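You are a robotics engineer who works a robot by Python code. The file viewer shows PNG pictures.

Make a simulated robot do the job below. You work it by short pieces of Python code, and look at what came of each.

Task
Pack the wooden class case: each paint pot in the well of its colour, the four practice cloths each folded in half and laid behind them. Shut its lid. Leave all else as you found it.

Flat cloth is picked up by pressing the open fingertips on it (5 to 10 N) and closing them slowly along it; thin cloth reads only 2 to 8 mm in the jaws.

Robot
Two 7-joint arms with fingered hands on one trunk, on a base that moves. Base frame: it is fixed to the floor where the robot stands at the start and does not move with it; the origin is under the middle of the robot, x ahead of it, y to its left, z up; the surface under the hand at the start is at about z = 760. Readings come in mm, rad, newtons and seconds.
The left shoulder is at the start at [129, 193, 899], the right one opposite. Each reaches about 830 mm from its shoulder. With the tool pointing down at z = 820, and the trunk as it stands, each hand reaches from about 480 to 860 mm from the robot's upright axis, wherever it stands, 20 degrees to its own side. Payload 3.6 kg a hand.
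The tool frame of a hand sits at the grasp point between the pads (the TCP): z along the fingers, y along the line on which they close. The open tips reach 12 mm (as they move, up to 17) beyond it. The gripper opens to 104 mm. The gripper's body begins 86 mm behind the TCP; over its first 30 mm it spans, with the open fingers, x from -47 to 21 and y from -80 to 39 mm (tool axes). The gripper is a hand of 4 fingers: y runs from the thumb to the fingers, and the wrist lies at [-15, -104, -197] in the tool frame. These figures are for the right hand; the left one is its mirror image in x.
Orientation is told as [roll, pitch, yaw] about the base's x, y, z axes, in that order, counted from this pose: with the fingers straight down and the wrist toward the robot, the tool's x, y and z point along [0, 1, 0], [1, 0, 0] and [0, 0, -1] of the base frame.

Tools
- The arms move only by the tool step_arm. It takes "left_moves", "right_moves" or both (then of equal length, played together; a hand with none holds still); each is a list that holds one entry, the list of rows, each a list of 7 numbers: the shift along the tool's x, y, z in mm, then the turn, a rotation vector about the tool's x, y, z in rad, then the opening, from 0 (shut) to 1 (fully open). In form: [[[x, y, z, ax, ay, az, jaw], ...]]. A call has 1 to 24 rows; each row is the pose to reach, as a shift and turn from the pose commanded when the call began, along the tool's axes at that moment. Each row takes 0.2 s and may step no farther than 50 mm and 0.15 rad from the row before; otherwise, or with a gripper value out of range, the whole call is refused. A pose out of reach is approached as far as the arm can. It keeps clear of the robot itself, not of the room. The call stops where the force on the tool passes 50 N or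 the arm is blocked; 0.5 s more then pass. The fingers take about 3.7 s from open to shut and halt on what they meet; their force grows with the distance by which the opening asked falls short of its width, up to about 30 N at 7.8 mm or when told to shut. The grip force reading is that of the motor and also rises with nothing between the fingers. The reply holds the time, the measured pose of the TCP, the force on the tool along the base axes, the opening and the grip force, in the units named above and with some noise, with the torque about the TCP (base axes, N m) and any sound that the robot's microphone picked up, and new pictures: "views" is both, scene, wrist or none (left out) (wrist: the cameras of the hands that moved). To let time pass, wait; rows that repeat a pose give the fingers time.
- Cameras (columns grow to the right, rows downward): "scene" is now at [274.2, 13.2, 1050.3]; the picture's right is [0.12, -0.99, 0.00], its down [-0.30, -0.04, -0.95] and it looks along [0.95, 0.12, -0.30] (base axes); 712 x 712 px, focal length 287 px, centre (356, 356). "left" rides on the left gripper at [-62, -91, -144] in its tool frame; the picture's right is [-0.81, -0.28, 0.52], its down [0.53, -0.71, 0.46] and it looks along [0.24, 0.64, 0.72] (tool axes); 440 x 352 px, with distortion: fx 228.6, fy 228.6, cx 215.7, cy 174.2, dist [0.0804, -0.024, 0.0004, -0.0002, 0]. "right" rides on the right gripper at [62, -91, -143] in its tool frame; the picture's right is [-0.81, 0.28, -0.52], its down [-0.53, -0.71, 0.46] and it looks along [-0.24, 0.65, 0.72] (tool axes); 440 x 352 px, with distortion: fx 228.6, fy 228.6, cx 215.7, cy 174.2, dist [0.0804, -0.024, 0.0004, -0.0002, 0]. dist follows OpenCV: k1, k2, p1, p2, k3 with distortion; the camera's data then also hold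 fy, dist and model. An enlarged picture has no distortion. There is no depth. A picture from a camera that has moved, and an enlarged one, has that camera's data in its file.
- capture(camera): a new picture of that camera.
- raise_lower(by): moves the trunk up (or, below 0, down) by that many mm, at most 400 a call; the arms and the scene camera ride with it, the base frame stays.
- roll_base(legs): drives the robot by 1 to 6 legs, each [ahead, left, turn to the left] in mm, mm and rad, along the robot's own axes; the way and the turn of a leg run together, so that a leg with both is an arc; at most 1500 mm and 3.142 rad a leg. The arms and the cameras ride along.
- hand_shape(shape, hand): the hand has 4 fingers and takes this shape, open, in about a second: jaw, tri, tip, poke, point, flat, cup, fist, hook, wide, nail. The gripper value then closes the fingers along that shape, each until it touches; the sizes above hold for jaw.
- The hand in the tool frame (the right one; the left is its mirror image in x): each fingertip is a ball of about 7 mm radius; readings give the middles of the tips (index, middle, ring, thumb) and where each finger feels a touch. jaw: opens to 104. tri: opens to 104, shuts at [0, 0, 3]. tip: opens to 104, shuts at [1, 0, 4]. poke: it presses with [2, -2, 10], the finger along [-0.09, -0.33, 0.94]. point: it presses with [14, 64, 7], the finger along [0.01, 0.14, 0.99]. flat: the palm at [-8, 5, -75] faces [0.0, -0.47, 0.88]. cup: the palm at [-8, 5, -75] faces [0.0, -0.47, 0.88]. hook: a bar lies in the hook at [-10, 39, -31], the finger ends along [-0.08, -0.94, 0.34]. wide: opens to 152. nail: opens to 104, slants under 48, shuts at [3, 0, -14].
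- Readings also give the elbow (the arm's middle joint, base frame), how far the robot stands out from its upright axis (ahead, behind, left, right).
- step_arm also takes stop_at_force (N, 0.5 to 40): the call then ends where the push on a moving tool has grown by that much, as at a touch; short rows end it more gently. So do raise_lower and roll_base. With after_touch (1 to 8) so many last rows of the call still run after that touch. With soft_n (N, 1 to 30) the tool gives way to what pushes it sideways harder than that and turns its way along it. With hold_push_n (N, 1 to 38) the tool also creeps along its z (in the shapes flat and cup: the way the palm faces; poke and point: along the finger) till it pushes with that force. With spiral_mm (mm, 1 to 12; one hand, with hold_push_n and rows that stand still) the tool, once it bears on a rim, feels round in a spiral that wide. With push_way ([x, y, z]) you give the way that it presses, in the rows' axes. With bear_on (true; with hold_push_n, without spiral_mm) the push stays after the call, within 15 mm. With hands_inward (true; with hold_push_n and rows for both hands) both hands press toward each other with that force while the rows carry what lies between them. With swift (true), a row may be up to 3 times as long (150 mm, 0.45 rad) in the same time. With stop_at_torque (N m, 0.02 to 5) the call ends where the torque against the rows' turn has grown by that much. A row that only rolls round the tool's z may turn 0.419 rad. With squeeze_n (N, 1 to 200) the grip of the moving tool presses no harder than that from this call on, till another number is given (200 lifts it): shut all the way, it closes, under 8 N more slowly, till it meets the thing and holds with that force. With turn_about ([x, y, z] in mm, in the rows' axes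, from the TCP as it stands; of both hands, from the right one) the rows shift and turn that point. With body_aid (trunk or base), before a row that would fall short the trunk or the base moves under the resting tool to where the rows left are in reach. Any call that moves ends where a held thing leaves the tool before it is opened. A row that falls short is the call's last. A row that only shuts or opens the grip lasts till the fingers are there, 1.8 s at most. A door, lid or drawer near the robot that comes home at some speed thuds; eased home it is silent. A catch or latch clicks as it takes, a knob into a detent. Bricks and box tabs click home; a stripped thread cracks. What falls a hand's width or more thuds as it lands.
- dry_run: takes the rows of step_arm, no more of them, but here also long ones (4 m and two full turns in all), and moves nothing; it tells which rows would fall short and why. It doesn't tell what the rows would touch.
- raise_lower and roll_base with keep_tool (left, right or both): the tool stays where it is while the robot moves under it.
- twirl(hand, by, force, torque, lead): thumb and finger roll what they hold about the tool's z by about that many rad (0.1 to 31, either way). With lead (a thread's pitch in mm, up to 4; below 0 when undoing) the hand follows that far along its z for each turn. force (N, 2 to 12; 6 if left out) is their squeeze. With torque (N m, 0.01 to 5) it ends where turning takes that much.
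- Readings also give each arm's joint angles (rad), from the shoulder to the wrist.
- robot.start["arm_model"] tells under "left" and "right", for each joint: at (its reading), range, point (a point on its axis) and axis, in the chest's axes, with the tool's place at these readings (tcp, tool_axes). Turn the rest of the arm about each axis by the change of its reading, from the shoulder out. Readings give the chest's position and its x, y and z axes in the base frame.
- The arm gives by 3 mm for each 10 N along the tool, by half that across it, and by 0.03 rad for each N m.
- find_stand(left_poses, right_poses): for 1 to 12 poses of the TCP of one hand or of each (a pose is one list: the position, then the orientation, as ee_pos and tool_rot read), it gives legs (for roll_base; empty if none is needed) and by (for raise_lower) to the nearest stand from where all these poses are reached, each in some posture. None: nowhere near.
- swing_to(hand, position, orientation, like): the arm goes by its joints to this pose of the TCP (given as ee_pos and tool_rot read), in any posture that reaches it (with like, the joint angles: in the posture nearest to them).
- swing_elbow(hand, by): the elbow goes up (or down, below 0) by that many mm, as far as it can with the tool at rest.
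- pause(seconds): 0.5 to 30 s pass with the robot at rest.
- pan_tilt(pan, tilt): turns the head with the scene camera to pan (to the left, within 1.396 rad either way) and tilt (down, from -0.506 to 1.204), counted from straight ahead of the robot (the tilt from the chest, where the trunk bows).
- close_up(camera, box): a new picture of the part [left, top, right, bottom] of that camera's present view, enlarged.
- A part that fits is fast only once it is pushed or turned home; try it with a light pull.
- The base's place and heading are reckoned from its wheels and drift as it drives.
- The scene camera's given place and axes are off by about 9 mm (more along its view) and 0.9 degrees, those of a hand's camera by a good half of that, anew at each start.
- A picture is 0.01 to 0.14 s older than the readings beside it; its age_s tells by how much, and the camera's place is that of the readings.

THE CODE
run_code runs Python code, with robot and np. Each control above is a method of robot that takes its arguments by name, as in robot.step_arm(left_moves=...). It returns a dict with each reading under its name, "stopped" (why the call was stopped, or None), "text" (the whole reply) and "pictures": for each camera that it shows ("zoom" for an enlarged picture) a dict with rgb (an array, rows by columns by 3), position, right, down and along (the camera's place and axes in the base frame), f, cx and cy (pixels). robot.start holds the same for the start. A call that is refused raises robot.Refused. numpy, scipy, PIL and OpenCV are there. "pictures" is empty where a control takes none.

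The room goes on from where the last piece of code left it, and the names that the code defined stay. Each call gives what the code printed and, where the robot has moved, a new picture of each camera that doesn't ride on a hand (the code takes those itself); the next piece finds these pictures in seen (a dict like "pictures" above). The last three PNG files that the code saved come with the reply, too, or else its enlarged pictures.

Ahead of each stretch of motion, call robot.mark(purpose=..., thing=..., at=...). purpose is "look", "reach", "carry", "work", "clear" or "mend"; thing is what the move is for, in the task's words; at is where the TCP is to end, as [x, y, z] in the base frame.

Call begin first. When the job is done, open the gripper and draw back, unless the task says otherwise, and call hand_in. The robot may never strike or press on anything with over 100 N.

Request:
begin()

```text
The code runs in /workdir/runs/start0.
time_s: 0.0
left_ee_pos: [502.3, 304.8, 965.1]
left_tool_rot: [0.0, 0.0, 0.0]
left_wrist_force: [0.0, 0.0, 0.0]
left_ft_torque: [0.0, 0.0, 0.0]
left_opening: 103.6
left_grip_force: 0.0
left_shape: jaw
left_fingertips: [[-6.0, 57.6, 2.9], [11.3, 59.5, 3.5], [27.8, 60.3, 0.5], [0.2, -58.7, 1.5]]
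left_joint angles: [2.73, 1.196, -1.117, 1.897, 1.56, -1.813, 0.681]
left_elbow: [251.0, 473.0, 965.0]
right_ee_pos: [587.9, -73.0, 909.0]
right_tool_rot: [0.0, 0.0, 0.0]
right_wrist_force: [0.0, 0.0, 0.0]
right_ft_torque: [0.0, 0.0, 0.0]
right_opening: 103.6
right_grip_force: 0.2
right_shape: jaw
right_fingertips: [[6.2, 57.3, 3.0], [-11.1, 59.9, 3.5], [-27.8, 59.3, -0.4], [-0.2, -59.4, 2.3]]
right_joint angles: [2.662, 0.576, -1.321, 1.777, 1.332, -1.696, 1.154]
right_elbow: [388.0, -339.0, 998.0]
trunk travel left (down, up): [-135.0, 401.0]
robot x, y, heading: [-1.3, 1.9, -0.0]
stands out: [660.0, 300.0, 540.0, 410.0]
chest position: [114.0, -0.0, 912.9]
chest axes: [[0.7288, 0.0, -0.6848], [0.0, 1.0, 0.0], [0.6848, 0.0, 0.7288]]
head pan, tilt: [0.126, 0.305]
at 0 s; pictures: scene
```

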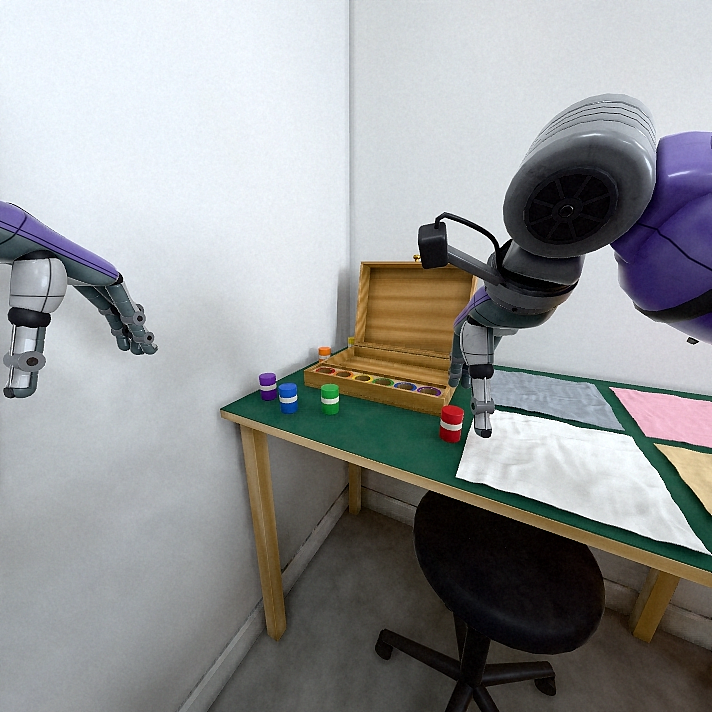

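```python
import numpy as np, json
from PIL import Image
print(robot.start.keys())
print(json.dumps(robot.start['arm_model'])[:3000])
p=robot.start['pictures']['scene']
print({k:v for k,v in p.items() if k!='rgb'})
r=robot.close_up(camera='scene', box=[230,240,490,500])
print({k:v for k,v in r['pictures']['zoom'].items() if k!='rgb'}, r['pictures']['zoom']['rgb'].shape)
Image.fromarray(r['pictures']['zoom']['rgb']).save('a.png')
r=robot.capture(camera='right'); Image.fromarray(r['pictures']['right']['rgb']).save('b.png')
print({k:v for k,v in r['pictures']['right'].items() if k!='rgb'})
r=robot.capture(camera='left'); Image.fromarray(r['pictures']['left']['rgb']).save('c.png')
```

```text
dict_keys(['stopped', 'text', 'time_s', 'left_ee_pos', 'left_tool_rot', 'left_wrist_force', 'left_ft_torque', 'left_opening', 'left_grip_force', 'left_shape', 'left_fingertips', 'left_joint angles', 'left_elbow', 'right_ee_pos', 'right_tool_rot', 'right_wrist_force', 'right_ft_torque', 'right_opening', 'right_grip_force', 'right_shape', 'right_fingertips', 'right_joint angles', 'right_elbow', 'trunk travel left (down, up)', 'robot x, y, heading', 'stands out', 'chest position', 'chest axes', 'head pan, tilt', 'pictures', 'arm_model'])
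{"left": {"at": [2.72882, 1.1952, -1.11788, 1.897, 1.55998, -1.81375, 0.68068], "range": [[-1.15192, 2.96706], [-0.40143, 2.56563], [-2.56563, 2.56563], [0.03491, 2.51327], [-2.86234, 2.86234], [-2.00713, 2.00713], [-3.00197, 3.00197]], "point": [[20.0, 124.6, 0.0], [20.0, 192.6, 0.0], [33.8, 279.7, 31.5], [64.0, 473.2, 132.3], [57.4, 439.6, 222.7], [36.0, 320.0, 376.3], [90.2, 319.9, 366.9]], "axis": [[0.0, -1.0, 0.0], [-0.916, 0.0, 0.4011], [-0.1472, -0.9303, -0.3361], [0.987, -0.1606, 0.0123], [0.1091, 0.6106, -0.7844], [-0.1078, -0.7772, -0.62], [-0.9854, 0.0009, 0.1703]], "slides": [false, false, false, false, false, false, false], "tcp": [247.2, 304.8, 304.0], "tool_axes": [[0.0008, 1.0, -0.0002], [0.729, -0.0004, 0.6845], [0.6845, -0.0007, -0.729]]}, "right": {"at": [2.66198, 0.57544, -1.32174, 1.77762, 1.33169, -1.69629, 1.15436], "range": [[-1.15192, 2.96706], [-0.40143, 2.56563], [-2.56563, 2.56563], [0.03491, 2.51327], [-2.86234, 2.86234], [-2.00713, 2.00713], [-3.00197, 3.00197]], "point": [[20.0, -124.6, 0.0], [20.0, -192.6, 0.0], [56.2, -243.5, 69.7], [141.5, -338.7, 249.2], [147.6, -265.7, 312.3], [136.8, -88.0, 393.8], [191.0, -88.0, 384.5]], "axis": [[0.0, -1.0, 0.0], [0.8871, 0.0, -0.4615], [0.3872, -0.5441, 0.7443], [-0.9217, -0.2069, 0.3282], [-0.0554, 0.9075, 0.4164], [0.1548, -0.4042, 0.9015], [0.9856, 0.0, -0.1692]], "slides": [false, false, false, false, false, false, false], "tcp": [348.0, -73.0, 321.7], "tool_axes": [[-0.0001, 1.0, -0.0004], [0.7283, 0.0003, 0.6853], [0.6853, -0.0002, -0.7283]]}}
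{'position': array([ 274.2,   13.2, 1050.3]), 'right': array([ 0.1246, -0.9922,  0.    ]), 'down': array([-0.2977, -0.0374, -0.9539]), 'along': array([ 0.9465,  0.1189, -0.3   ]), 'f': 287.3, 'cx': 356.0, 'cy': 356.0, 'age_s': 0.136}
{'position': array([ 274.2,   13.2, 1050.3]), 'right': array([ 0.1246, -0.9922,  0.    ]), 'down': array([-0.2977, -0.0374, -0.9539]), 'along': array([ 0.9465,  0.1189, -0.3   ]), 'f': 786.7, 'cx': 345.0, 'cy': 317.7, 'age_s': 0.136} (712, 712, 3)
{'position': array([ 496.2,  -11.2, 1052.4]), 'right': array([ 0.2741, -0.8106,  0.5176]), 'down': array([-0.713 , -0.5324, -0.4562]), 'along': array([ 0.6454, -0.244 , -0.7239]), 'f': 228.6, 'cx': 215.7, 'cy': 174.2, 'fy': 228.6, 'dist': array([ 0.0804, -0.024 ,  0.0004, -0.0002,  0.    ]), 'model': 'radial', 'age_s': 0.13}
at 0 s; pictures: a.png, b.png, c.png
```

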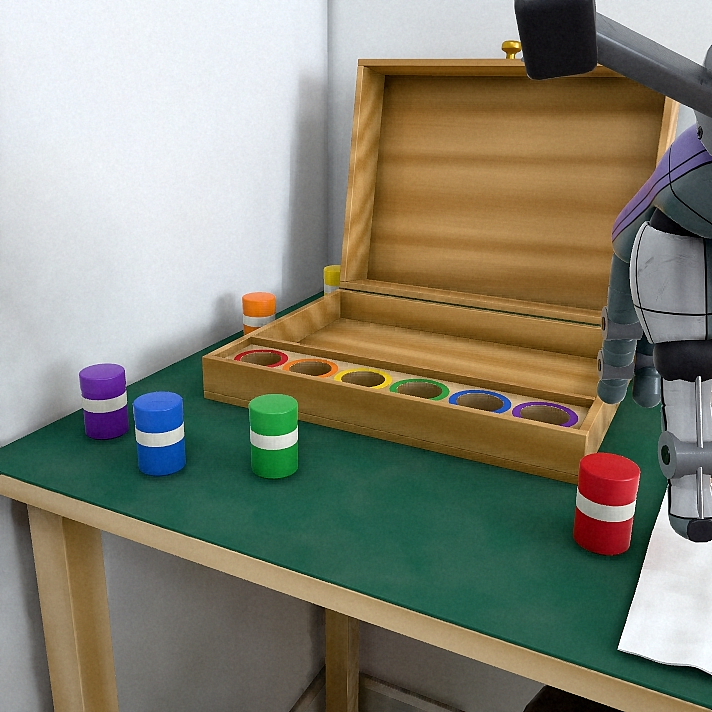

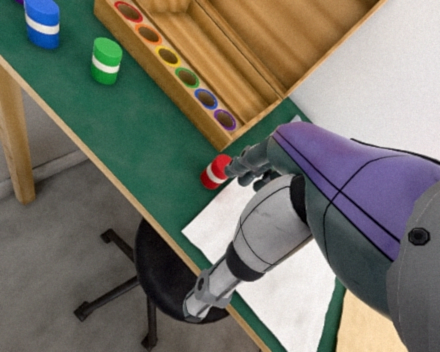

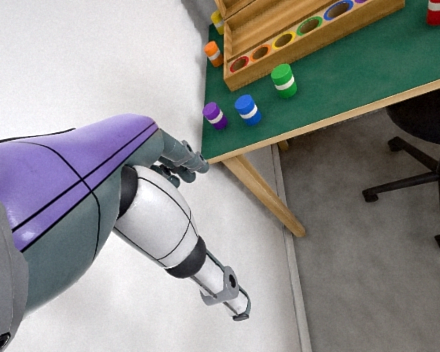

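```python
import cv2
from scipy.spatial.transform import Rotation as Rot
np.set_printoptions(precision=1, suppress=True, linewidth=150)
def ray(p,u,v):
    if 'dist' in p and p.get('dist') is not None and np.any(p['dist']):
        K=np.array([[p['f'],0,p['cx']],[0,p.get('fy',p['f']),p['cy']],[0,0,1.]])
        x,y=cv2.undistortPoints(np.array([[[u,v]]],float),K,np.array(p['dist'],float))[0,0]
    else:
        x=(u-p['cx'])/p['f']; y=(v-p['cy'])/p['f']
    d=np.array(p['along'])+x*np.array(p['right'])+y*np.array(p['down'])
    return np.array(p['position'],float), d/np.linalg.norm(d)
def onz(p,u,v,z=760):
    o,d=ray(p,u,v); return o+d*(z-o[2])/d[2]
def proj(p,X):
    X=np.array(X,float)-p['position']
    c=np.array([X@p['right'],X@p['down'],X@p['along']])
    if 'dist' in p and p.get('dist') is not None and np.any(p['dist']):
        K=np.array([[p['f'],0,p['cx']],[0,p.get('fy',p['f']),p['cy']],[0,0,1.]])
        return cv2.projectPoints(c[None],np.zeros(3),np.zeros(3),K,np.array(p['dist'],float))[0][0,0]
    return np.array([p['cx']+p['f']*c[0]/c[2],p['cy']+p['f']*c[1]/c[2]])
def tri(obs):
    A=np.zeros((3,3));b=np.zeros(3);R=[]
    for p,u,v in obs:
        o,d=ray(p,u,v);M=np.eye(3)-np.outer(d,d);A+=M;b+=M@o;R.append((o,M))
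    X=np.linalg.solve(A,b)
    return X,[round(float(np.linalg.norm(M@(X-o))),1) for o,M in R]
def save(p,n,s=1):
    im=Image.fromarray(p['rgb'])
    if s!=1: im=im.resize((im.width*s,im.height*s),Image.LANCZOS)
    im.save(n)
def zoom(cam,box,n=None):
    z=robot.close_up(camera=cam,box=[int(b) for b in box])['pictures']['zoom']
    if n: save(z,n)
    return z
S0=robot.start['pictures']['scene']
Z0=zoom('scene',[230,240,490,500])
L0=robot.capture(camera='left')['pictures']['left']
R0=robot.capture(camera='right')['pictures']['right']
for n,(u,v) in dict(corner=(220,410),edge=(712,567),edge2=(456,490),back=(600,381),white1=(456,476),white2=(711,553),white3=(632,436),grey=(624,430),grey2=(593,384)).items():
    print(n,onz(S0,u,v))
for n,(u,v) in dict(purple=(106,430),blue=(161,463),green=(274,467),red=(603,540),caseFL=(204,398),caseFR=(578,485)).items():
    print(n,onz(Z0,u,v))
Z0b=zoom('scene',[290,320,410,440],'a.png')
ZL0=zoom('left',[190,0,350,140],'b.png')
robot.mark(purpose='look',thing='practice cloths',at=[588,-73,909])
r=robot.pan_tilt(pan=-0.65,tilt=0.45)
S1=r['pictures']['scene']; print(r['text'])
```

```text
corner [777.9 365.4 760. ]
edge [ 530.2 -317.   760. ]
edge2 [605.9 -81.8 760. ]
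back [1052.2 -537.8  760. ]
white1 [634.  -87.4 760. ]
white2 [ 546.9 -331.5  760. ]
white3 [ 778.9 -420.3  760. ]
grey [ 798.8 -421.   760. ]
grey2 [1027.9 -506.3  760. ]
purple [850.7 289.4 760. ]
blue [799.9 223.  760. ]
green [804.5 134.7 760. ]
red [734.6 -97.4 760. ]
caseFL [927.2 227.2 760. ]
caseFR [805.4 -92.4 760. ]
time_s: 1.5
left_ee_pos: [502.3, 304.8, 965.1]
left_tool_rot: [0.0, 0.0, 0.0]
left_wrist_force: [0.0, 0.0, 0.0]
left_ft_torque: [-0.01, 0.01, -0.01]
left_opening: 103.6
left_grip_force: 0.0
left_shape: jaw
left_fingertips: [[-6.0, 57.6, 2.9], [11.3, 59.5, 3.5], [27.8, 60.3, 0.5], [0.2, -58.7, 1.5]]
left_joint angles: [2.73, 1.196, -1.117, 1.897, 1.56, -1.813, 0.681]
left_elbow: [251.0, 473.0, 965.0]
right_ee_pos: [587.9, -73.0, 909.0]
right_tool_rot: [0.0, 0.0, 0.0]
right_wrist_force: [0.1, 0.0, 0.0]
right_ft_torque: [-0.01, 0.01, 0.0]
right_opening: 103.6
right_grip_force: 0.1
right_shape: jaw
right_fingertips: [[6.2, 57.3, 3.0], [-11.1, 59.9, 3.5], [-27.8, 59.3, -0.4], [-0.2, -59.4, 2.3]]
right_joint angles: [2.662, 0.576, -1.321, 1.778, 1.332, -1.696, 1.154]
right_elbow: [388.0, -339.0, 998.0]
trunk travel left (down, up): [-135.0, 401.0]
robot x, y, heading: [-1.3, 1.9, -0.0]
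stands out: [660.0, 300.0, 540.0, 410.0]
chest position: [114.0, -0.0, 912.9]
chest axes: [[0.7288, 0.0, -0.6848], [0.0, 1.0, 0.0], [0.6848, 0.0, 0.7288]]
head pan, tilt: [-0.649, 0.449]
at 2 s; pictures: scene, a.png, b.png
```

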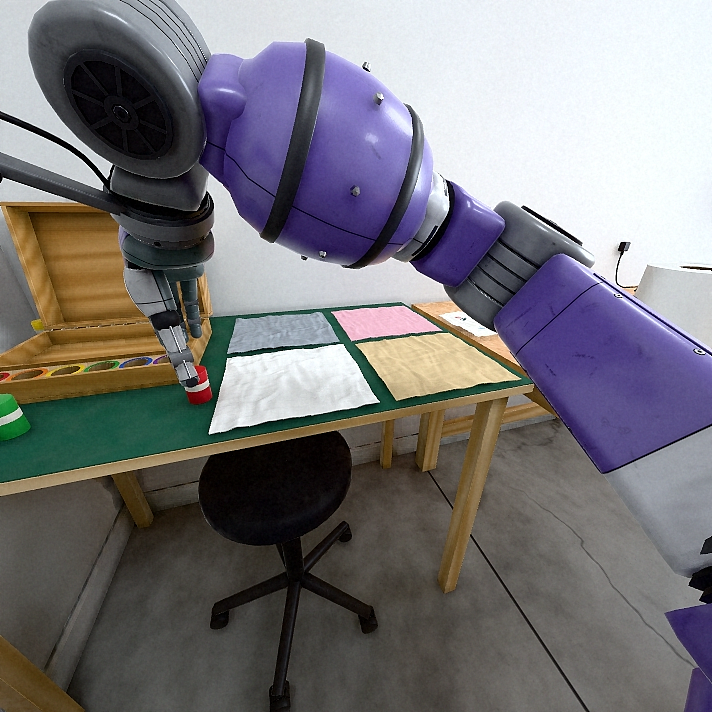

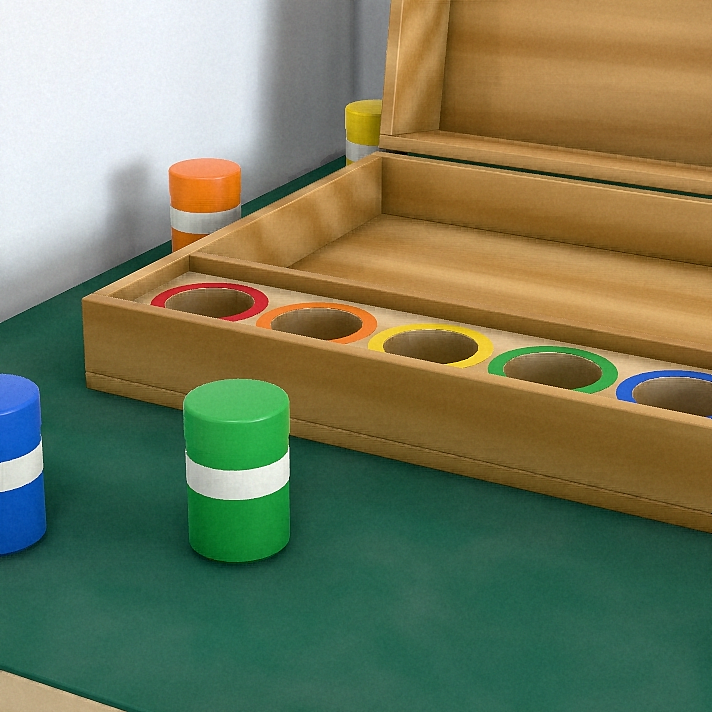

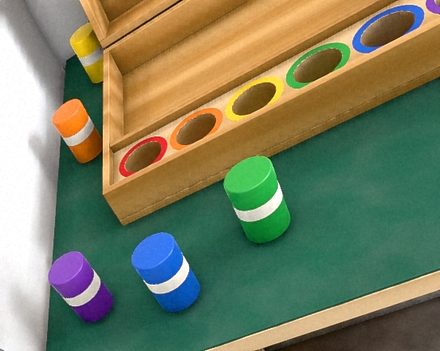

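```python
Z1=zoom('scene',[190,200,550,560],'a.png')
ZR0=zoom('right',[80,0,300,176],'b.png')
ZR1=zoom('right',[0,0,140,112],'c.png')
print({k:v for k,v in S1.items() if k!='rgb'})
```

```text
{'position': array([ 251.8,  -62.6, 1035.2]), 'right': array([-0.6, -0.8,  0. ]), 'down': array([-0.3,  0.3, -0.9]), 'along': array([ 0.7, -0.5, -0.4]), 'f': 287.3, 'cx': 356.0, 'cy': 356.0, 'age_s': 0.125}
at 2 s; pictures: a.png, b.png, c.png
```

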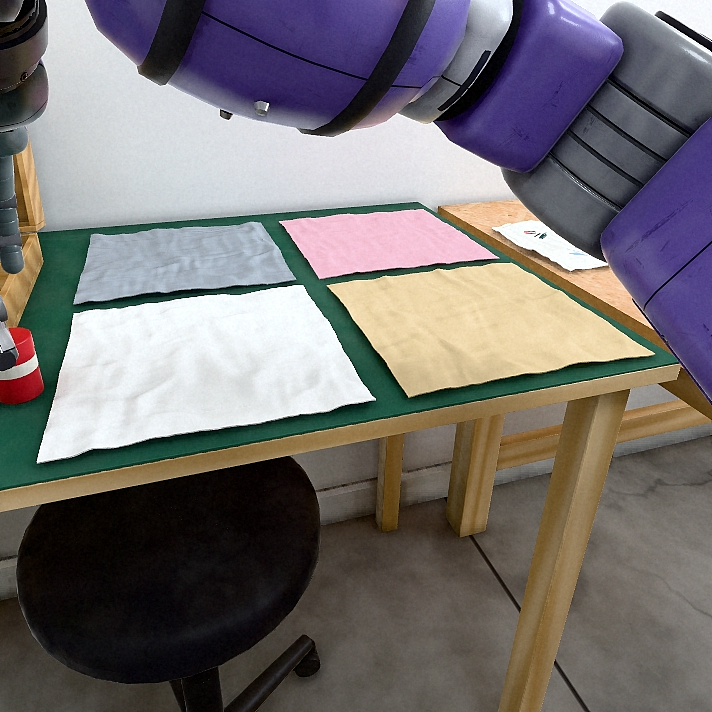

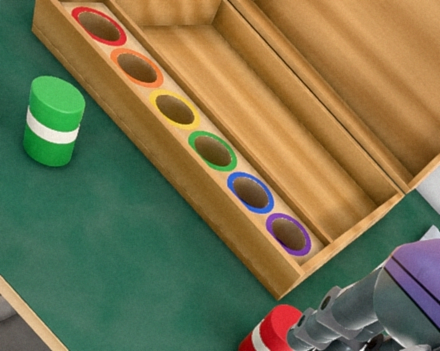

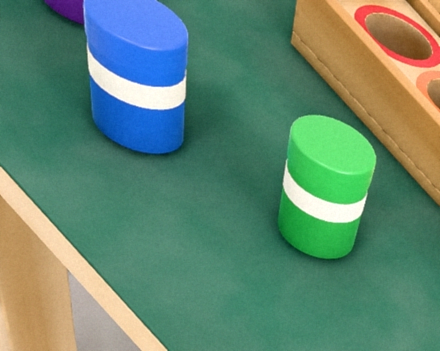

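```python
print('green top',tri([(Z0b,236,400),(ZL0,249,174),(ZR1,333,146)]))
print('green top S/L',tri([(Z0b,236,400),(ZL0,249,174)]))
print('green top L/R',tri([(ZR1,333,146),(ZL0,249,174)]))
print('blue top',tri([(Z0,158,401),(ZL0,156,252),(ZR1,137,18)]))
print('purple top',tri([(Z0,102,372),(ZL0,68,269)]))
print('orange top',tri([(Z0b,205,169),(ZL0,69,113)]))
print('yellow top',tri([(Z0b,373,107),(ZL0,85,34)]))
print('redwell',tri([(Z0b,210,301),(ZL0,143,156),(ZR0,98,26)]))
print('orangewell',tri([(Z0b,317,323),(ZL0,197,129),(ZR0,136,67)]))
print('yellowwell',tri([(Z0b,431,345),(ZL0,255,98),(ZR0,175,108)]))
print('greenwell',tri([(Z0b,553,370),(ZL0,319,65),(ZR0,213,151)]))
print('bluewell',tri([(Z0,480,401),(ZL0,389,28),(ZR0,251,192)]))
print('purplewell',tri([(Z0,545,413),(ZR0,289,234)]))
print('case FL bottom',tri([(Z0b,87,387),(ZL0,124,224),(ZR1,292,43)]))
print('case FL top',tri([(Z0b,82,297),(ZL0,103,192)]))
print('case FR top',tri([(Z0,586,434),(ZR0,303,268)]))
print('case FR bot',tri([(Z0,578,484),(ZR0,279,298)]))
print('case BL top',tri([(Z0b,380,152),(ZL0,104,49)]))
print('case BL inner floor',tri([(Z0b,382,214),(ZL0,123,80),(ZR0,214,24)]))
print('white corner',tri([(S0,456,476),(Z1,37,462),(R0,181,231)]))
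for n,c in dict(white=[(37,462),(376,400),(304,285),(74,313)],grey=[(73,303),(297,280),(260,222),(91,235)],pink=[(319,279),(499,258),(423,209),(279,221)],tan=[(408,397),(654,354),(512,263),(327,286)],table=[(680,365),(418,203),(0,490),(40,232)]).items():
    print(n,[onz(Z1,u,v) for u,v in c])
```

```text
green top (array([820.9, 137.8, 799.7]), [5.2, 2.6, 4.5])
green top S/L (array([819. , 139.1, 803.1]), [3.4, 3.4])
green top L/R (array([826.3, 138.3, 792.3]), [1.2, 1.2])
blue top (array([812.6, 228. , 799.7]), [6.2, 3.9, 4.1])
purple top (array([865. , 298.3, 802.5]), [4.8, 4.8])
orange top (array([1110.5,  219.4,  800.6]), [5.6, 5.6])
yellow top (array([1247.6,  149.1,  802.6]), [5.3, 5.3])
redwell (array([976.6, 185. , 776.8]), [6.2, 3.1, 4.6])
orangewell (array([956.3, 132.3, 777.1]), [5.5, 3.4, 3.5])
yellowwell (array([937.9,  79.7, 777.6]), [4.8, 3.3, 3.0])
greenwell (array([918.2,  27.1, 777.3]), [4.6, 3.2, 3.5])
bluewell (array([898.4, -25. , 778.5]), [4.3, 3.3, 3.5])
purplewell (array([854.7, -74.2, 794.5]), [2.4, 2.4])
case FL bottom (array([954.8, 236.4, 741.3]), [6.1, 3.0, 5.2])
case FL top (array([952.3, 237.2, 788.5]), [3.6, 3.6])
case FR top (array([ 833.6, -101.8,  788.3]), [1.7, 1.7])
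case FR bot (array([816.8, -98.7, 755.4]), [4.2, 4.2])
case BL top (array([1221.8,  141. ,  783.2]), [4.3, 4.3])
case BL inner floor (array([1222.3,  137.3,  741.7]), [7.3, 7.9, 3.9])
white corner (array([633.3, -89.7, 759.7]), [2.4, 0.9, 2.5])
white [array([631.2, -89.4, 760. ]), array([ 542. , -333.3,  760. ]), array([ 777. , -424.6,  760. ]), array([ 866.3, -179.1,  760. ])]
grey [array([ 893.9, -185.5,  760. ]), array([ 795.2, -426.7,  760. ]), array([1032.6, -516.2,  760. ]), array([1131.1, -276.4,  760. ])]
pink [array([ 781.2, -450.4,  760. ]), array([ 691.8, -690.5,  760. ]), array([ 925.9, -783.5,  760. ]), array([1018.5, -543.9,  760. ])]
tan [array([ 528.9, -357.7,  760. ]), array([ 438.1, -595.6,  760. ]), array([ 669.4, -688.8,  760. ]), array([ 757.6, -445.1,  760. ])]
table [array([ 413.8, -594.3,  760. ]), array([ 959.2, -804.8,  760. ]), array([616.4, -63.1, 760. ]), array([1193.9, -218. ,  760. ])]
at 2 s; pictures: none, as the robot has not moved
```

```python
th=np.radians(-20.3)
U=np.array([np.cos(th),np.sin(th),0]);V=np.array([-np.sin(th),np.cos(th),0])
def uv(X): X=np.array(X,float); return np.array([X@U,X@V,X[2]])
def xy(u,v,z): return u*U+v*V+np.array([0,0,z])
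for n,(u,v) in dict(wall1=(203,712),wall2=(262,635),wall3=(340,520),legFL=(277,640),legBL=(355,515),back1=(640,628),back2=(400,525),c1=(384,657),c2=(546,694)).items():
    print(n,uv(onz(S0,u,v,0)))
for n,(u,v) in dict(c1=(219,628),c2=(280,712),c3=(368,632),c4=(345,541),legFR=(448,592)).items():
    print(n,uv(onz(S1,u,v,0)))
robot.mark(purpose='look',thing='floor and stool before driving',at=[588,-73,909])
r=robot.pan_tilt(pan=0.0,tilt=1.0)
S2=r['pictures']['scene']; print(S2['position'],S2['along']*100)
```

```text
wall1 [444.7 632.7   0. ]
wall2 [626.9 617.8   0. ]
wall3 [1084.4  617.8    0. ]
legFL [638.3 569.8   0. ]
legBL [1137.5  572.3    0. ]
back1 [1169.4 -388.6    0. ]
back2 [1180.1  379.     0. ]
c1 [747.7 276.    0. ]
c2 [ 871.6 -121.2    0. ]
c1 [746.6 280.7   0. ]
c2 [541.2 127.    0. ]
c3 [ 616.9 -115.5    0. ]
c4 [ 876.  -118.8    0. ]
legFR [ 634.7 -381.3    0. ]
[246.1  -0.1 984.4] [ 54.1  -0.1 -84.1]
at 3 s; pictures: scene
```

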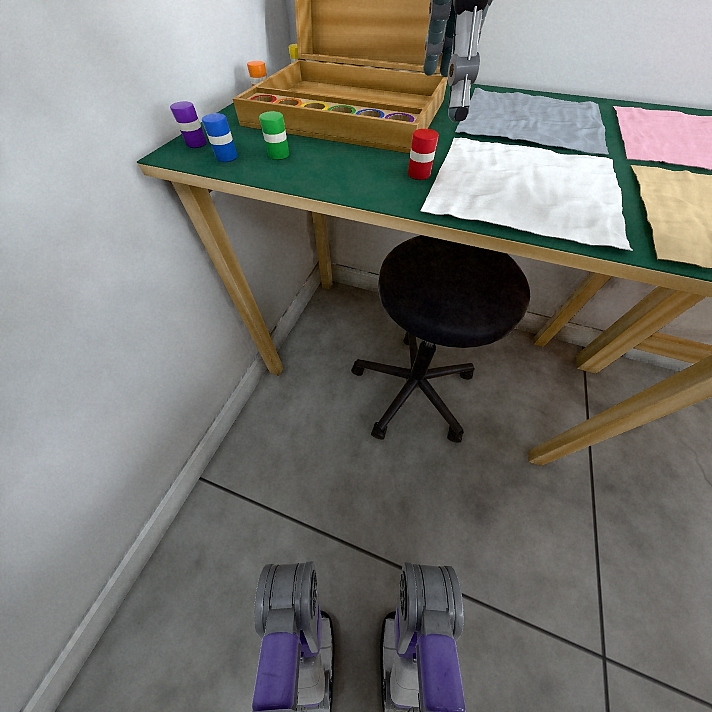

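```python
Z2a=zoom('scene',[160,20,320,180],'a.png')
Z2b=zoom('scene',[330,20,490,180],'b.png')
ZL1=zoom('left',[190,0,280,72]); save(ZL1,'c.png',2)
```

```text
at 3 s; pictures: a.png, b.png, c.png
```

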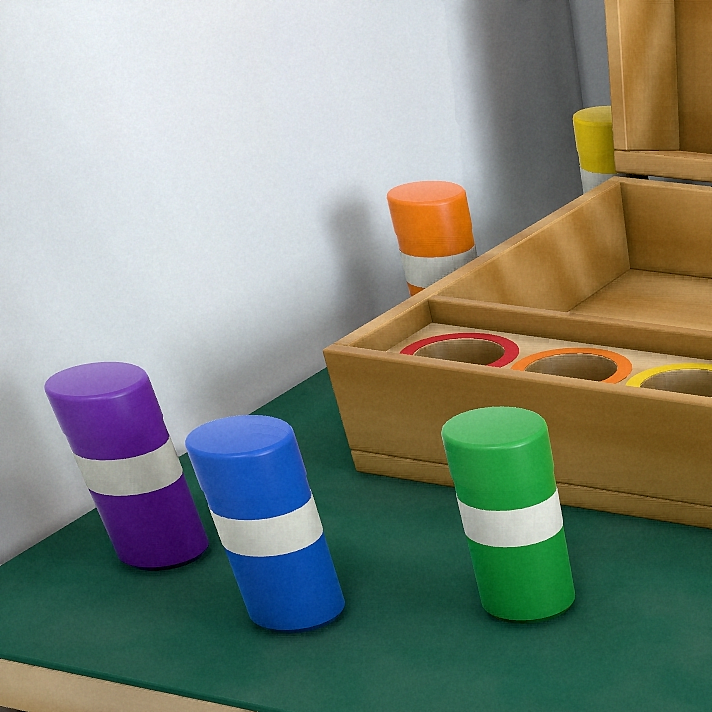

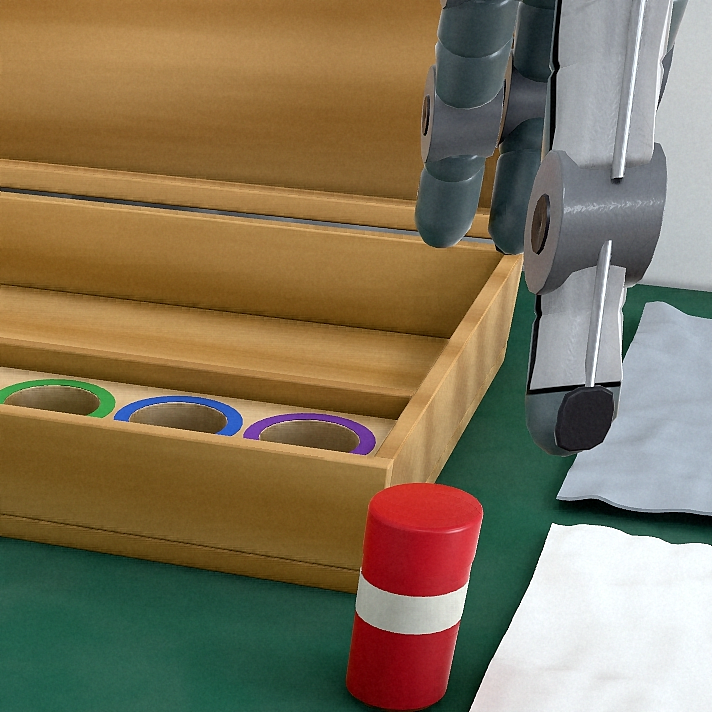

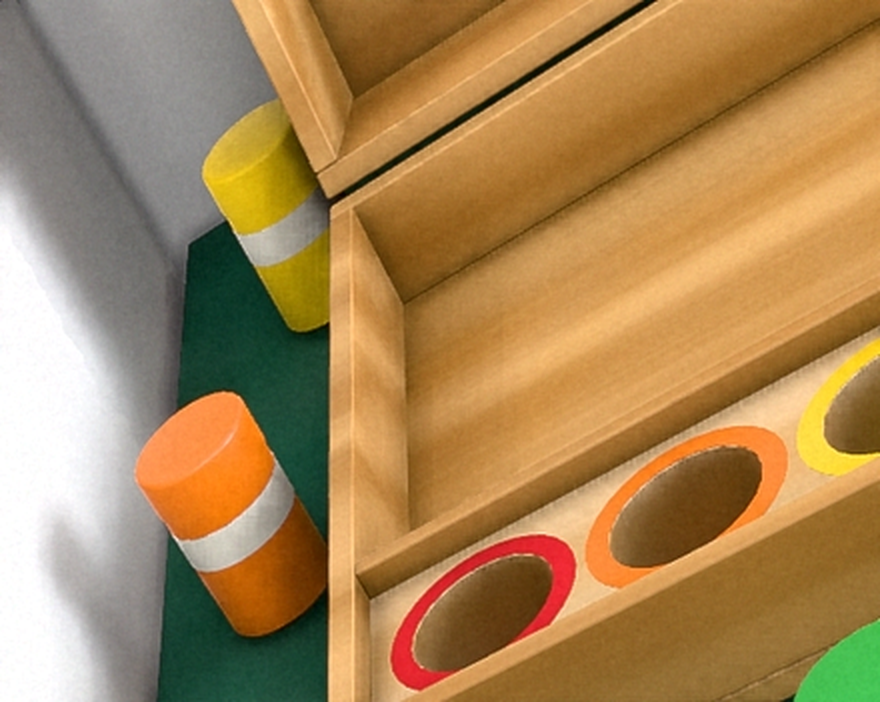

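```python
from scipy.optimize import least_squares
CAL={'scene':np.zeros(6),'left':np.zeros(6),'right':np.zeros(6)}
def corr(p,cam,c=None):
    c=CAL[cam] if c is None else c
    M=np.array([p['right'],p['down'],p['along']],float).T
    u_,s_,vt=np.linalg.svd(M);M=u_@vt
    M2=M@Rot.from_rotvec(c[3:]).as_matrix()
    q=dict(p);q['position']=np.array(p['position'])+M@c[:3];q['right'],q['down'],q['along']=M2.T
    return q
OBS=[]
def add(name,*o):
    for p,cam,u,v in o: OBS.append((name,p,cam,u,v))
s,l,rr='scene','left','right'
add('pot_green',(Z0b,s,236,400),(ZL0,l,249,174),(ZR1,rr,333,146),(Z2a,s,494,426))
add('pot_blue',(Z0,s,158,401),(ZL0,l,156,252),(ZR1,rr,137,18),(Z2a,s,239,435))
add('pot_purple',(Z0,s,102,372),(ZL0,l,68,269),(Z2a,s,96,380))
add('pot_orange',(Z0b,s,205,169),(ZL1,l,188/2,440/2),(Z2a,s,426,192))
add('pot_yellow',(Z0b,s,373,107),(ZL1,l,251/2,139/2),(Z2a,s,601,114))
add('pot_red',(Z0,s,610,467),(Z2b,s,426,508))
add('w_red',(Z0b,s,210,301),(ZL1,l,483/2,613/2),(ZR0,rr,98,26),(Z2a,s,460,350))
add('w_orange',(Z0b,s,317,323),(ZL1,l,687/2,507/2),(ZR0,rr,136,67),(Z2a,s,572,367))
add('w_yellow',(Z0b,s,431,345),(ZL0,l,255,98),(ZR0,rr,175,108))
add('w_green',(Z0b,s,553,370),(ZL0,l,319,65),(ZR0,rr,213,151),(Z2b,s,53,399))
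add('w_blue',(Z0,s,480,401),(ZL0,l,389,28),(ZR0,rr,251,192),(Z2b,s,178,416))
add('w_purple',(Z0,s,545,413),(ZR0,rr,289,234),(Z2b,s,309,435))
add('t_FL',(Z0b,s,87,387),(ZL0,l,124,224),(ZR1,rr,292,43),(Z2a,s,356,470))
add('c_FL',(Z0b,s,82,297),(ZL0,l,103,192),(Z2a,s,323,350))
add('c_FR',(Z0,s,586,434),(ZR0,rr,303,268),(Z2b,s,388,467))
add('t_FR',(ZR0,rr,279,298),(Z0,s,577,484))
add('c_BLin',(Z0b,s,382,156),(ZL1,l,354/2,207/2),(Z2a,s,620,181))
add('f_BL',(Z0b,s,382,214),(ZL1,l,404/2,303/2),(ZR0,rr,214,24),(Z2a,s,631,268))
add('c_divL',(Z0b,s,190,257),(ZL1,l,356/2,576/2),(Z2a,s,429,299))
add('t_white',(S0,s,456,476),(Z1,s,37,462),(R0,rr,181,231),(S2,s,421,210))
add('t_white2',(Z1,s,376,400),(S2,s,631,250))
add('t_white3',(Z1,s,74,313),(Z2b,s,553,524))
add('t_grey',(Z1,s,73,303),(Z2b,s,557,499))
add('t_corner',(S0,s,220,410),(S2,s,137,162),(L0,l,203,160))
add('g_c1',(S0,s,384,657),(S1,s,219,628),(S2,s,358,375))
add('g_leg',(S0,s,277,640),(S2,s,276,375),(L0,l,301,236),(R0,rr,25,203))
add('g_c3',(S1,s,368,632),(S2,s,455,442))
def BA(OBS,groups={'pot_':None,'w_':None,'t_':None,'c_':None,'g_':0.0},known={},verbose=True):
    names=sorted({o[0] for o in OBS}); cams=list(CAL)
    X0=[]
    for n in names:
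        if n in known: X0.append(known[n]);continue
        oo=[(corr(p,c),u,v) for m,p,c,u,v in OBS if m==n]
        X0.append(tri(oo)[0] if len(oo)>1 else onz(*oo[0],750))
    x0=np.r_[np.concatenate([CAL[c] for c in cams]),np.ravel(X0)]
    def res(x):
        cal={c:x[6*i:6*i+6] for i,c in enumerate(cams)};X=dict(zip(names,x[18:].reshape(-1,3)));R=[]
        cache={}
        for n,p,c,u,v in OBS:
            if id(p) not in cache: cache[id(p)]=corr(p,c,cal[c])
            sig=max(1.0,p['f']/900)*(1.5 if n.startswith('g_') else 1)
            R+=list((proj(cache[id(p)],X[n])-[u,v])/sig)
        for c in cams:
            k=1 if c=='scene' else .55
            R+=list(cal[c][:3]/(np.array([5,5,7])*k))+list(cal[c][3:]/(np.radians(.55)*k))
        for g,z in groups.items():
            zz=np.array([X[n][2] for n in names if n.startswith(g)])
            if len(zz): R+=list((zz-(zz.mean() if z is None else z))/(0.5 if z is None and g!='t_' else 2))
        for n in known:
            if n in X: R+=list((X[n]-known[n])/1.0)
        return np.array(R)
    o=least_squares(res,x0,loss='soft_l1',x_scale='jac')
    x=o.x
    for i,c in enumerate(cams): CAL[c]=x[6*i:6*i+6]
    X=dict(zip(names,x[18:].reshape(-1,3)))
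    if verbose:
        for c in cams: print(c,CAL[c][:3],np.degrees(CAL[c][3:]).round(2).tolist())
        R=res(x)[:2*len(OBS)].reshape(-1,2)
        print('rms',np.sqrt((R**2).mean()),[(o[0],o[2],r) for o,r in zip(OBS,R) if np.abs(r).max()>2])
    return X
X=BA(OBS)
d=X['w_red']-X['w_purple'];print(np.degrees(np.arctan2(-d[0],d[1])))
d=X['c_FL']-X['c_FR'];print(np.degrees(np.arctan2(-d[0],d[1])))
for n in X: print(n,X[n],uv(X[n]))
q=corr(Z2b,'scene')
print(proj(q,[645.2,-66.8,906]),proj(q,[587.9-59.4,-73.2,906.7]))
```

```text
scene [-4.5 -3.8 -3.6] [-0.1, -0.33, -0.37]
left [ 0.5 -1.3 -3.8] [0.21, -0.03, -0.21]
right [-0.4 -4.4 -6.1] [0.43, -1.06, 0.25]
rms 0.7560044492414596 [('c_FL', 'left', array([-0.6,  2.2])), ('c_FR', 'right', array([-0.4,  4.7])), ('t_FR', 'right', array([-2.9, -0.2]))]
-19.84560938459696
-19.341548270254847
c_BLin [1175.4  142.1  799.4] [1053.1  541.   799.4]
c_FL [934.1 238.2 799.2] [793.4 547.5 799.2]
c_FR [818.7 -90.6 798.7] [799.3 199.  798.7]
c_divL [996.3 206.6 799.1] [862.7 539.4 799.1]
f_BL [1175.8  141.7  766.3] [1053.6  540.8  766.3]
g_c1 [794.1   6.5   0.1] [742.5 281.6   0.1]
g_c3 [ 535.9 -323.8    0. ] [ 615.  -117.8    0. ]
g_leg [792.2 320.4  -0.2] [631.8 575.3  -0.2]
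pot_blue [797.1 229.3 814.3] [668.  491.5 814.3]
pot_green [804.3 141.5 814.4] [705.2 411.7 814.4]
pot_orange [1088.6  221.7  814. ] [944.1 585.7 814. ]
pot_purple [847.5 296.3 814.4] [692.1 572.  814.4]
pot_red [738.1 -91.6 814.3] [724.  170.2 814.3]
pot_yellow [1226.   154.3  814.7] [1096.3  570.   814.7]
t_FL [930.2 237.1 759.6] [790.2 545.1 759.6]
t_FR [813.4 -87.5 760.2] [793.2 200.1 760.2]
t_corner [776.6 374.4 761. ] [598.5 620.5 761. ]
t_grey [ 897.5 -177.4  760.9] [903.3 145.  760.9]
t_white [633.6 -82.4 762.6] [622.9 142.5 762.6]
t_white2 [ 548.4 -330.2  761.7] [ 628.9 -119.4  761.7]
t_white3 [ 871.8 -171.1  761.1] [877.  141.9 761.1]
w_blue [878.7 -15.2 794.3] [829.4 290.6 794.3]
w_green [896.5  35.1 794.2] [828.6 343.9 794.2]
w_orange [933.4 136.6 793.9] [828.  451.9 793.9]
w_purple [860.7 -65.6 794.2] [830.  237.1 794.2]
w_red [951.9 187.1 794. ] [827.9 505.7 794. ]
w_yellow [915.3  85.9 794.2] [828.7 398.1 794.2]
[449.8 195.2] [577.7 387.4]
at 3 s; pictures: none, as the robot has not moved
```

```python
th=np.radians(-19.8)
U=np.array([np.cos(th),np.sin(th),0]);V=np.array([-np.sin(th),np.cos(th),0])
for n in X:
    if n[0] in 'pwcf': print(n,uv(X[n]))
cs=lambda p:corr(p,'scene'); cl=lambda p:corr(p,'left'); cr=lambda p:corr(p,'right')
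def onplane(p,u,v,n,d):
    o,r_=ray(p,u,v); return o+r_*(d-o@n)/(r_@n)
print('wall corner');
for uu in (1200,1215,1230):
    print(uv(onplane(cs(Z0),328,100,U,uu)),uv(onplane(cl(ZL1),100/2,135/2,U,uu)),uv(onplane(cs(Z2a),575,100,U,uu)))
print('table BL',uv(onz(cl(ZL1),188/2,245/2,760)), 'left edge',uv(onz(cl(ZL1),158/2,700/2,760)),uv(onz(cs(Z2a),0,565,760)),uv(onz(cs(Z2a),326,368,760)))
print('baseboard',[uv(onz(cs(S2),u,v,0)) for u,v in [(200,478),(45,712),(262,372)]])
print('lid TL',uv(onplane(cs(Z0),357,65,V,556)),uv(onplane(cs(Z0),358,59,V,556)),'BL',uv(onplane(cs(Z0),340,281,V,556)),uv(onplane(cs(Z0),341,288,V,556)))
print('knob',uv(onplane(cs(Z0),511,44,V,382)),uv(onplane(cs(Z0),511,58,V,382)))
# stool seat
for z in (450,500,550):
    print(z,[uv(onz(cs(S2),u,v,z)) for u,v in [(379,280),(450,335),(530,290)]],[uv(onz(cs(S1),u,v,z)) for u,v in [(199,490),(270,535),(351,465)]])
print('casters',[uv(onz(cs(S2),u,v,0)) for u,v in [(378,439),(455,442),(358,375),(466,380)]])
Zk=zoom('scene',[236,472,476,712],'a.png')
Zs=zoom('scene',[340,220,570,450],'b.png')
```

```text
c_BLin [1057.8  531.8  799.4]
c_FL [798.2 540.5 799.2]
c_FR [801.  192.1 798.7]
c_divL [867.4 531.9 799.1]
f_BL [1058.2  531.6  766.3]
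pot_blue [672.3 485.7 814.3]
pot_green [708.8 405.6 814.4]
pot_orange [949.1 577.4 814. ]
pot_purple [697.  565.9 814.4]
pot_red [725.5 163.9 814.3]
pot_yellow [1101.2  560.4  814.7]
w_blue [831.9 283.4 794.3]
w_green [831.6 336.7 794.2]
w_orange [832.  444.7 793.9]
w_purple [832.  229.9 794.2]
w_red [832.2 498.5 794. ]
w_yellow [832.1 390.9 794.2]
wall corner
[1200.   625.8 1015.5] [1200.   629.3  807. ] [1200.   631.8  799.4]
[1215.   634.  1014.9] [1215.   633.8  801.9] [1215.   640.2  796.5]
[1230.   642.2 1014.3] [1230.   638.2  796.8] [1230.   648.6  793.6]
table BL [1200.1  622.1  760. ] left edge [929.3 622.4 760. ] [663.7 619.9 760. ] [893.5 618.4 760. ]
baseboard [array([215.1, 618.3,   0. ]), array([-324.6,  640.8,    0. ]), array([627.2, 631.2,   0. ])]
lid TL [1145.4  556.  1059.5] [1148.   556.  1066.5] BL [1102.5  556.   798.9] [1105.3  556.   789.1]
knob [1196.9  382.  1083.4] [1200.6  382.  1068. ]
450 [array([804.2, 234.1, 450. ]), array([686.1,  22. , 450. ]), array([ 904.6, -147.6,  450. ])] [array([826.2, 248.9, 450. ]), array([664.9,  90. , 450. ]), array([ 795. , -121.1,  450. ])]
500 [array([751.1, 220.6, 500. ]), array([643.9,  28.2, 500. ]), array([ 842.2, -125.8,  500. ])] [array([778.1, 230.5, 500. ]), array([630.4,  85. , 500. ]), array([ 749.5, -108.2,  500. ])]
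550 [array([698., 207., 550.]), array([601.8,  34.3, 550. ]), array([ 779.8, -104. ,  550. ])] [array([729.9, 212. , 550. ]), array([596.,  80., 550.]), array([704. , -95.3, 550. ])]
casters [array([532.8, 119.5,   0. ]), array([ 614.3, -131.5,    0. ]), array([745.5, 270.5,  -0. ]), array([ 869.4, -130.4,    0. ])]
at 3 s; pictures: a.png, b.png
```

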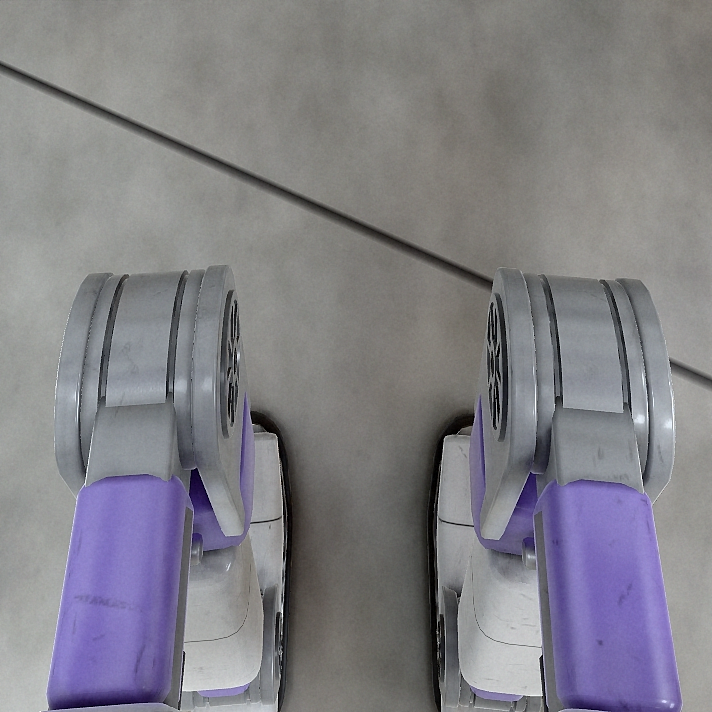

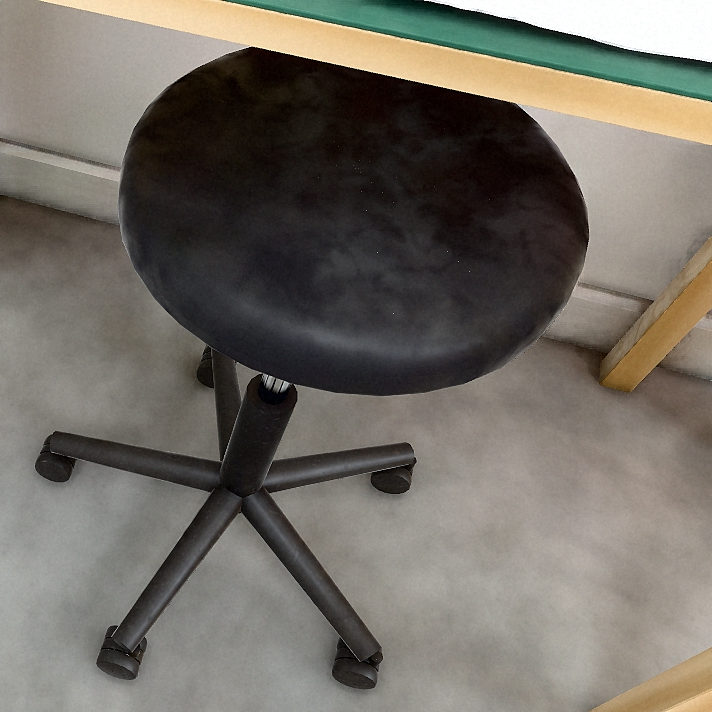

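```python
print('lid TL',uv(onplane(cs(Z0),357,65,V,540.5)),uv(onplane(cs(Z0),358,59,V,540.5)),'BL',uv(onplane(cs(Z0),340,281,V,540.5)),uv(onplane(cs(Z0),341,288,V,540.5)))
print('knob',uv(onplane(cs(Z0),511,44,V,366)),uv(onplane(cs(Z0),511,58,V,366)))
for z in (820,1000,1100,1200,1300,1400,1500,1600):
    try:
        r=robot.find_stand(right_poses=[[1200,-193,z,0,0,0]])
        print(z,r['text'][:300])
    except Exception as e: print(z,e)
print(r.keys())
```

```text
lid TL [1114.4  540.5 1059.4] [1116.9  540.5 1066.1] BL [1073.   540.5  807.8] [1075.7  540.5  798.3]
knob [1141.5  366.  1081.7] [1145.   366.  1067.2]
820 legs: None
by: None
1000 legs: None
by: None
1100 legs: None
by: None
1200 legs: None
by: None
1300 legs: None
by: None
1400 legs: None
by: None
1500 legs: None
by: None
1600 legs: None
by: None
dict_keys(['stopped', 'text', 'legs', 'by', 'pictures'])
at 3 s; pictures: scene
```

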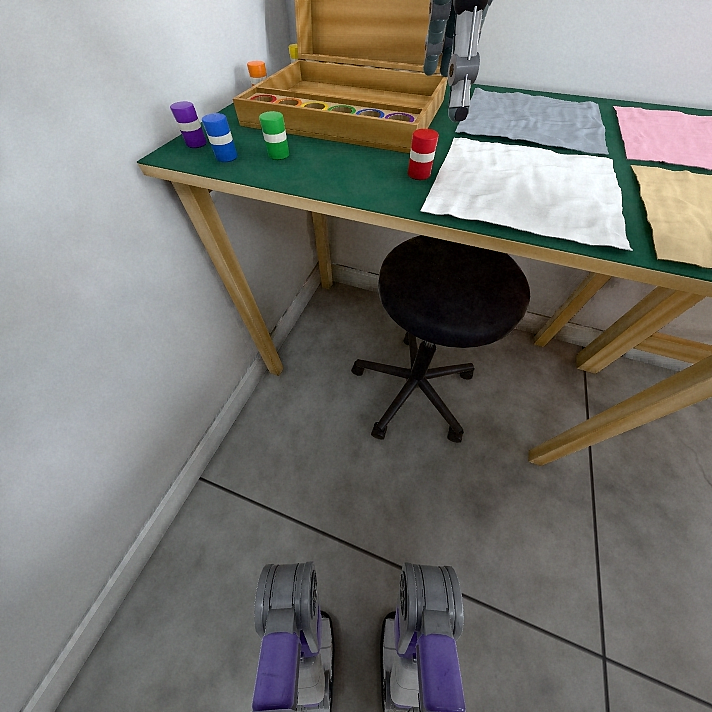

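```python
import time
for x in (700,800,900,1000):
  for z in (820,1100,1300,1450):
    t=time.time()
    try:
        r=robot.find_stand(right_poses=[[x,-193,z,0,0,0]])
        print(x,z,r['legs'],r['by'],round(time.time()-t,1))
    except Exception as e: print(z,e)
r=robot.dry_run(right_moves=[[[0,300,0,0,0,0,1]]]);print(r)
r=robot.dry_run(right_moves=[[[-120,-250,90,0,0,0,1]]]);print(r)
```

```text
700 820 [] 0.0 0.1
700 1100 [[75.0, 0.0, 0.0]] 200.0 0.1
700 1300 [[150.0, 0.0, 0.0]] 300.0 0.1
700 1450 [[300.0, 75.0, 0.0]] 400.0 0.1
800 820 [[150.0, 0.0, 0.0]] 0.0 0.1
800 1100 [[225.0, 0.0, 0.0]] 100.0 0.1
800 1300 [[300.0, 75.0, 0.0]] 300.0 0.1
800 1450 [[300.0, 75.0, 0.0], [0.0, 0.0, 0.262]] 400.0 0.1
900 820 [[225.0, 0.0, 0.0]] 0.0 0.1
900 1100 [[300.0, 75.0, 0.0]] 200.0 0.2
900 1300 [[300.0, 75.0, 0.0], [0.0, 0.0, 0.524]] 300.0 0.1
900 1450 [[300.0, 75.0, 0.0], [0.0, 0.0, 1.047]] 400.0 0.1
1000 820 [[300.0, 75.0, 0.0]] 0.0 0.2
1000 1100 [[300.0, 75.0, 0.0], [0.0, 0.0, 0.524]] 300.0 0.1
1000 1300 [[300.0, 75.0, 0.0], [0.0, 0.0, 1.047]] 400.0 0.1
1000 1450 None None 0.1
{'stopped': None, 'text': 'right hand would fall short: row 1 (row 1: the arm is stretched; short by 99.0 mm and 0.0 rad; no clear posture reaches the last pose from here; it does with the base 200.0 mm ahead and 0.0 to the left; with body_aid the robot looks for a place from which the rows are in reach)\nright fingertips at the last pose, as now bent (base frame): [[946.0, -67.0, 906.0], [947.0, -84.0, 905.0], [947.0, -101.0, 909.0], [829.0, -73.0, 907.0]]', 'right hand would fall short': 'row 1 (row 1: the arm is stretched; short by 99.0 mm and 0.0 rad; no clear posture reaches the last pose from here; it does with the base 200.0 mm ahead and 0.0 to the left; with body_aid the robot looks for a place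 from which the rows are in reach)', 'right fingertips at the last pose, as now bent (base frame)': [[946.0, -67.0, 906.0], [947.0, -84.0, 905.0], [947.0, -101.0, 909.0], [829.0, -73.0, 907.0]], 'pictures': {}}
{'stopped': None, 'text': 'right hand would fall short: row 1 (row 1: joint 4 at its end (1 is at the shoulder); short by 99.0 mm and 0.0 rad; the last pose is in reach with the trunk moved by 300.0 mm; with body_aid the robot looks for a place from which the rows are in reach)\nright fingertips at the last pose, as now bent (base frame): [[396.0, -187.0, 816.0], [397.0, -204.0, 815.0], [397.0, -221.0, 819.0], [279.0, -193.0, 817.0]]', 'right hand would fall short': 'row 1 (row 1: joint 4 at its end (1 is at the shoulder); short by 99.0 mm and 0.0 rad; the last pose is in reach with the trunk moved by 300.0 mm; with body_aid the robot looks for a place from which the rows are in reach)', 'right fingertips at the last pose, as now bent (base frame)': [[396.0, -187.0, 816.0], [397.0, -204.0, 815.0], [397.0, -221.0, 819.0], [279.0, -193.0, 817.0]], 'pictures': {}}
at 3 s; pictures: scene
```

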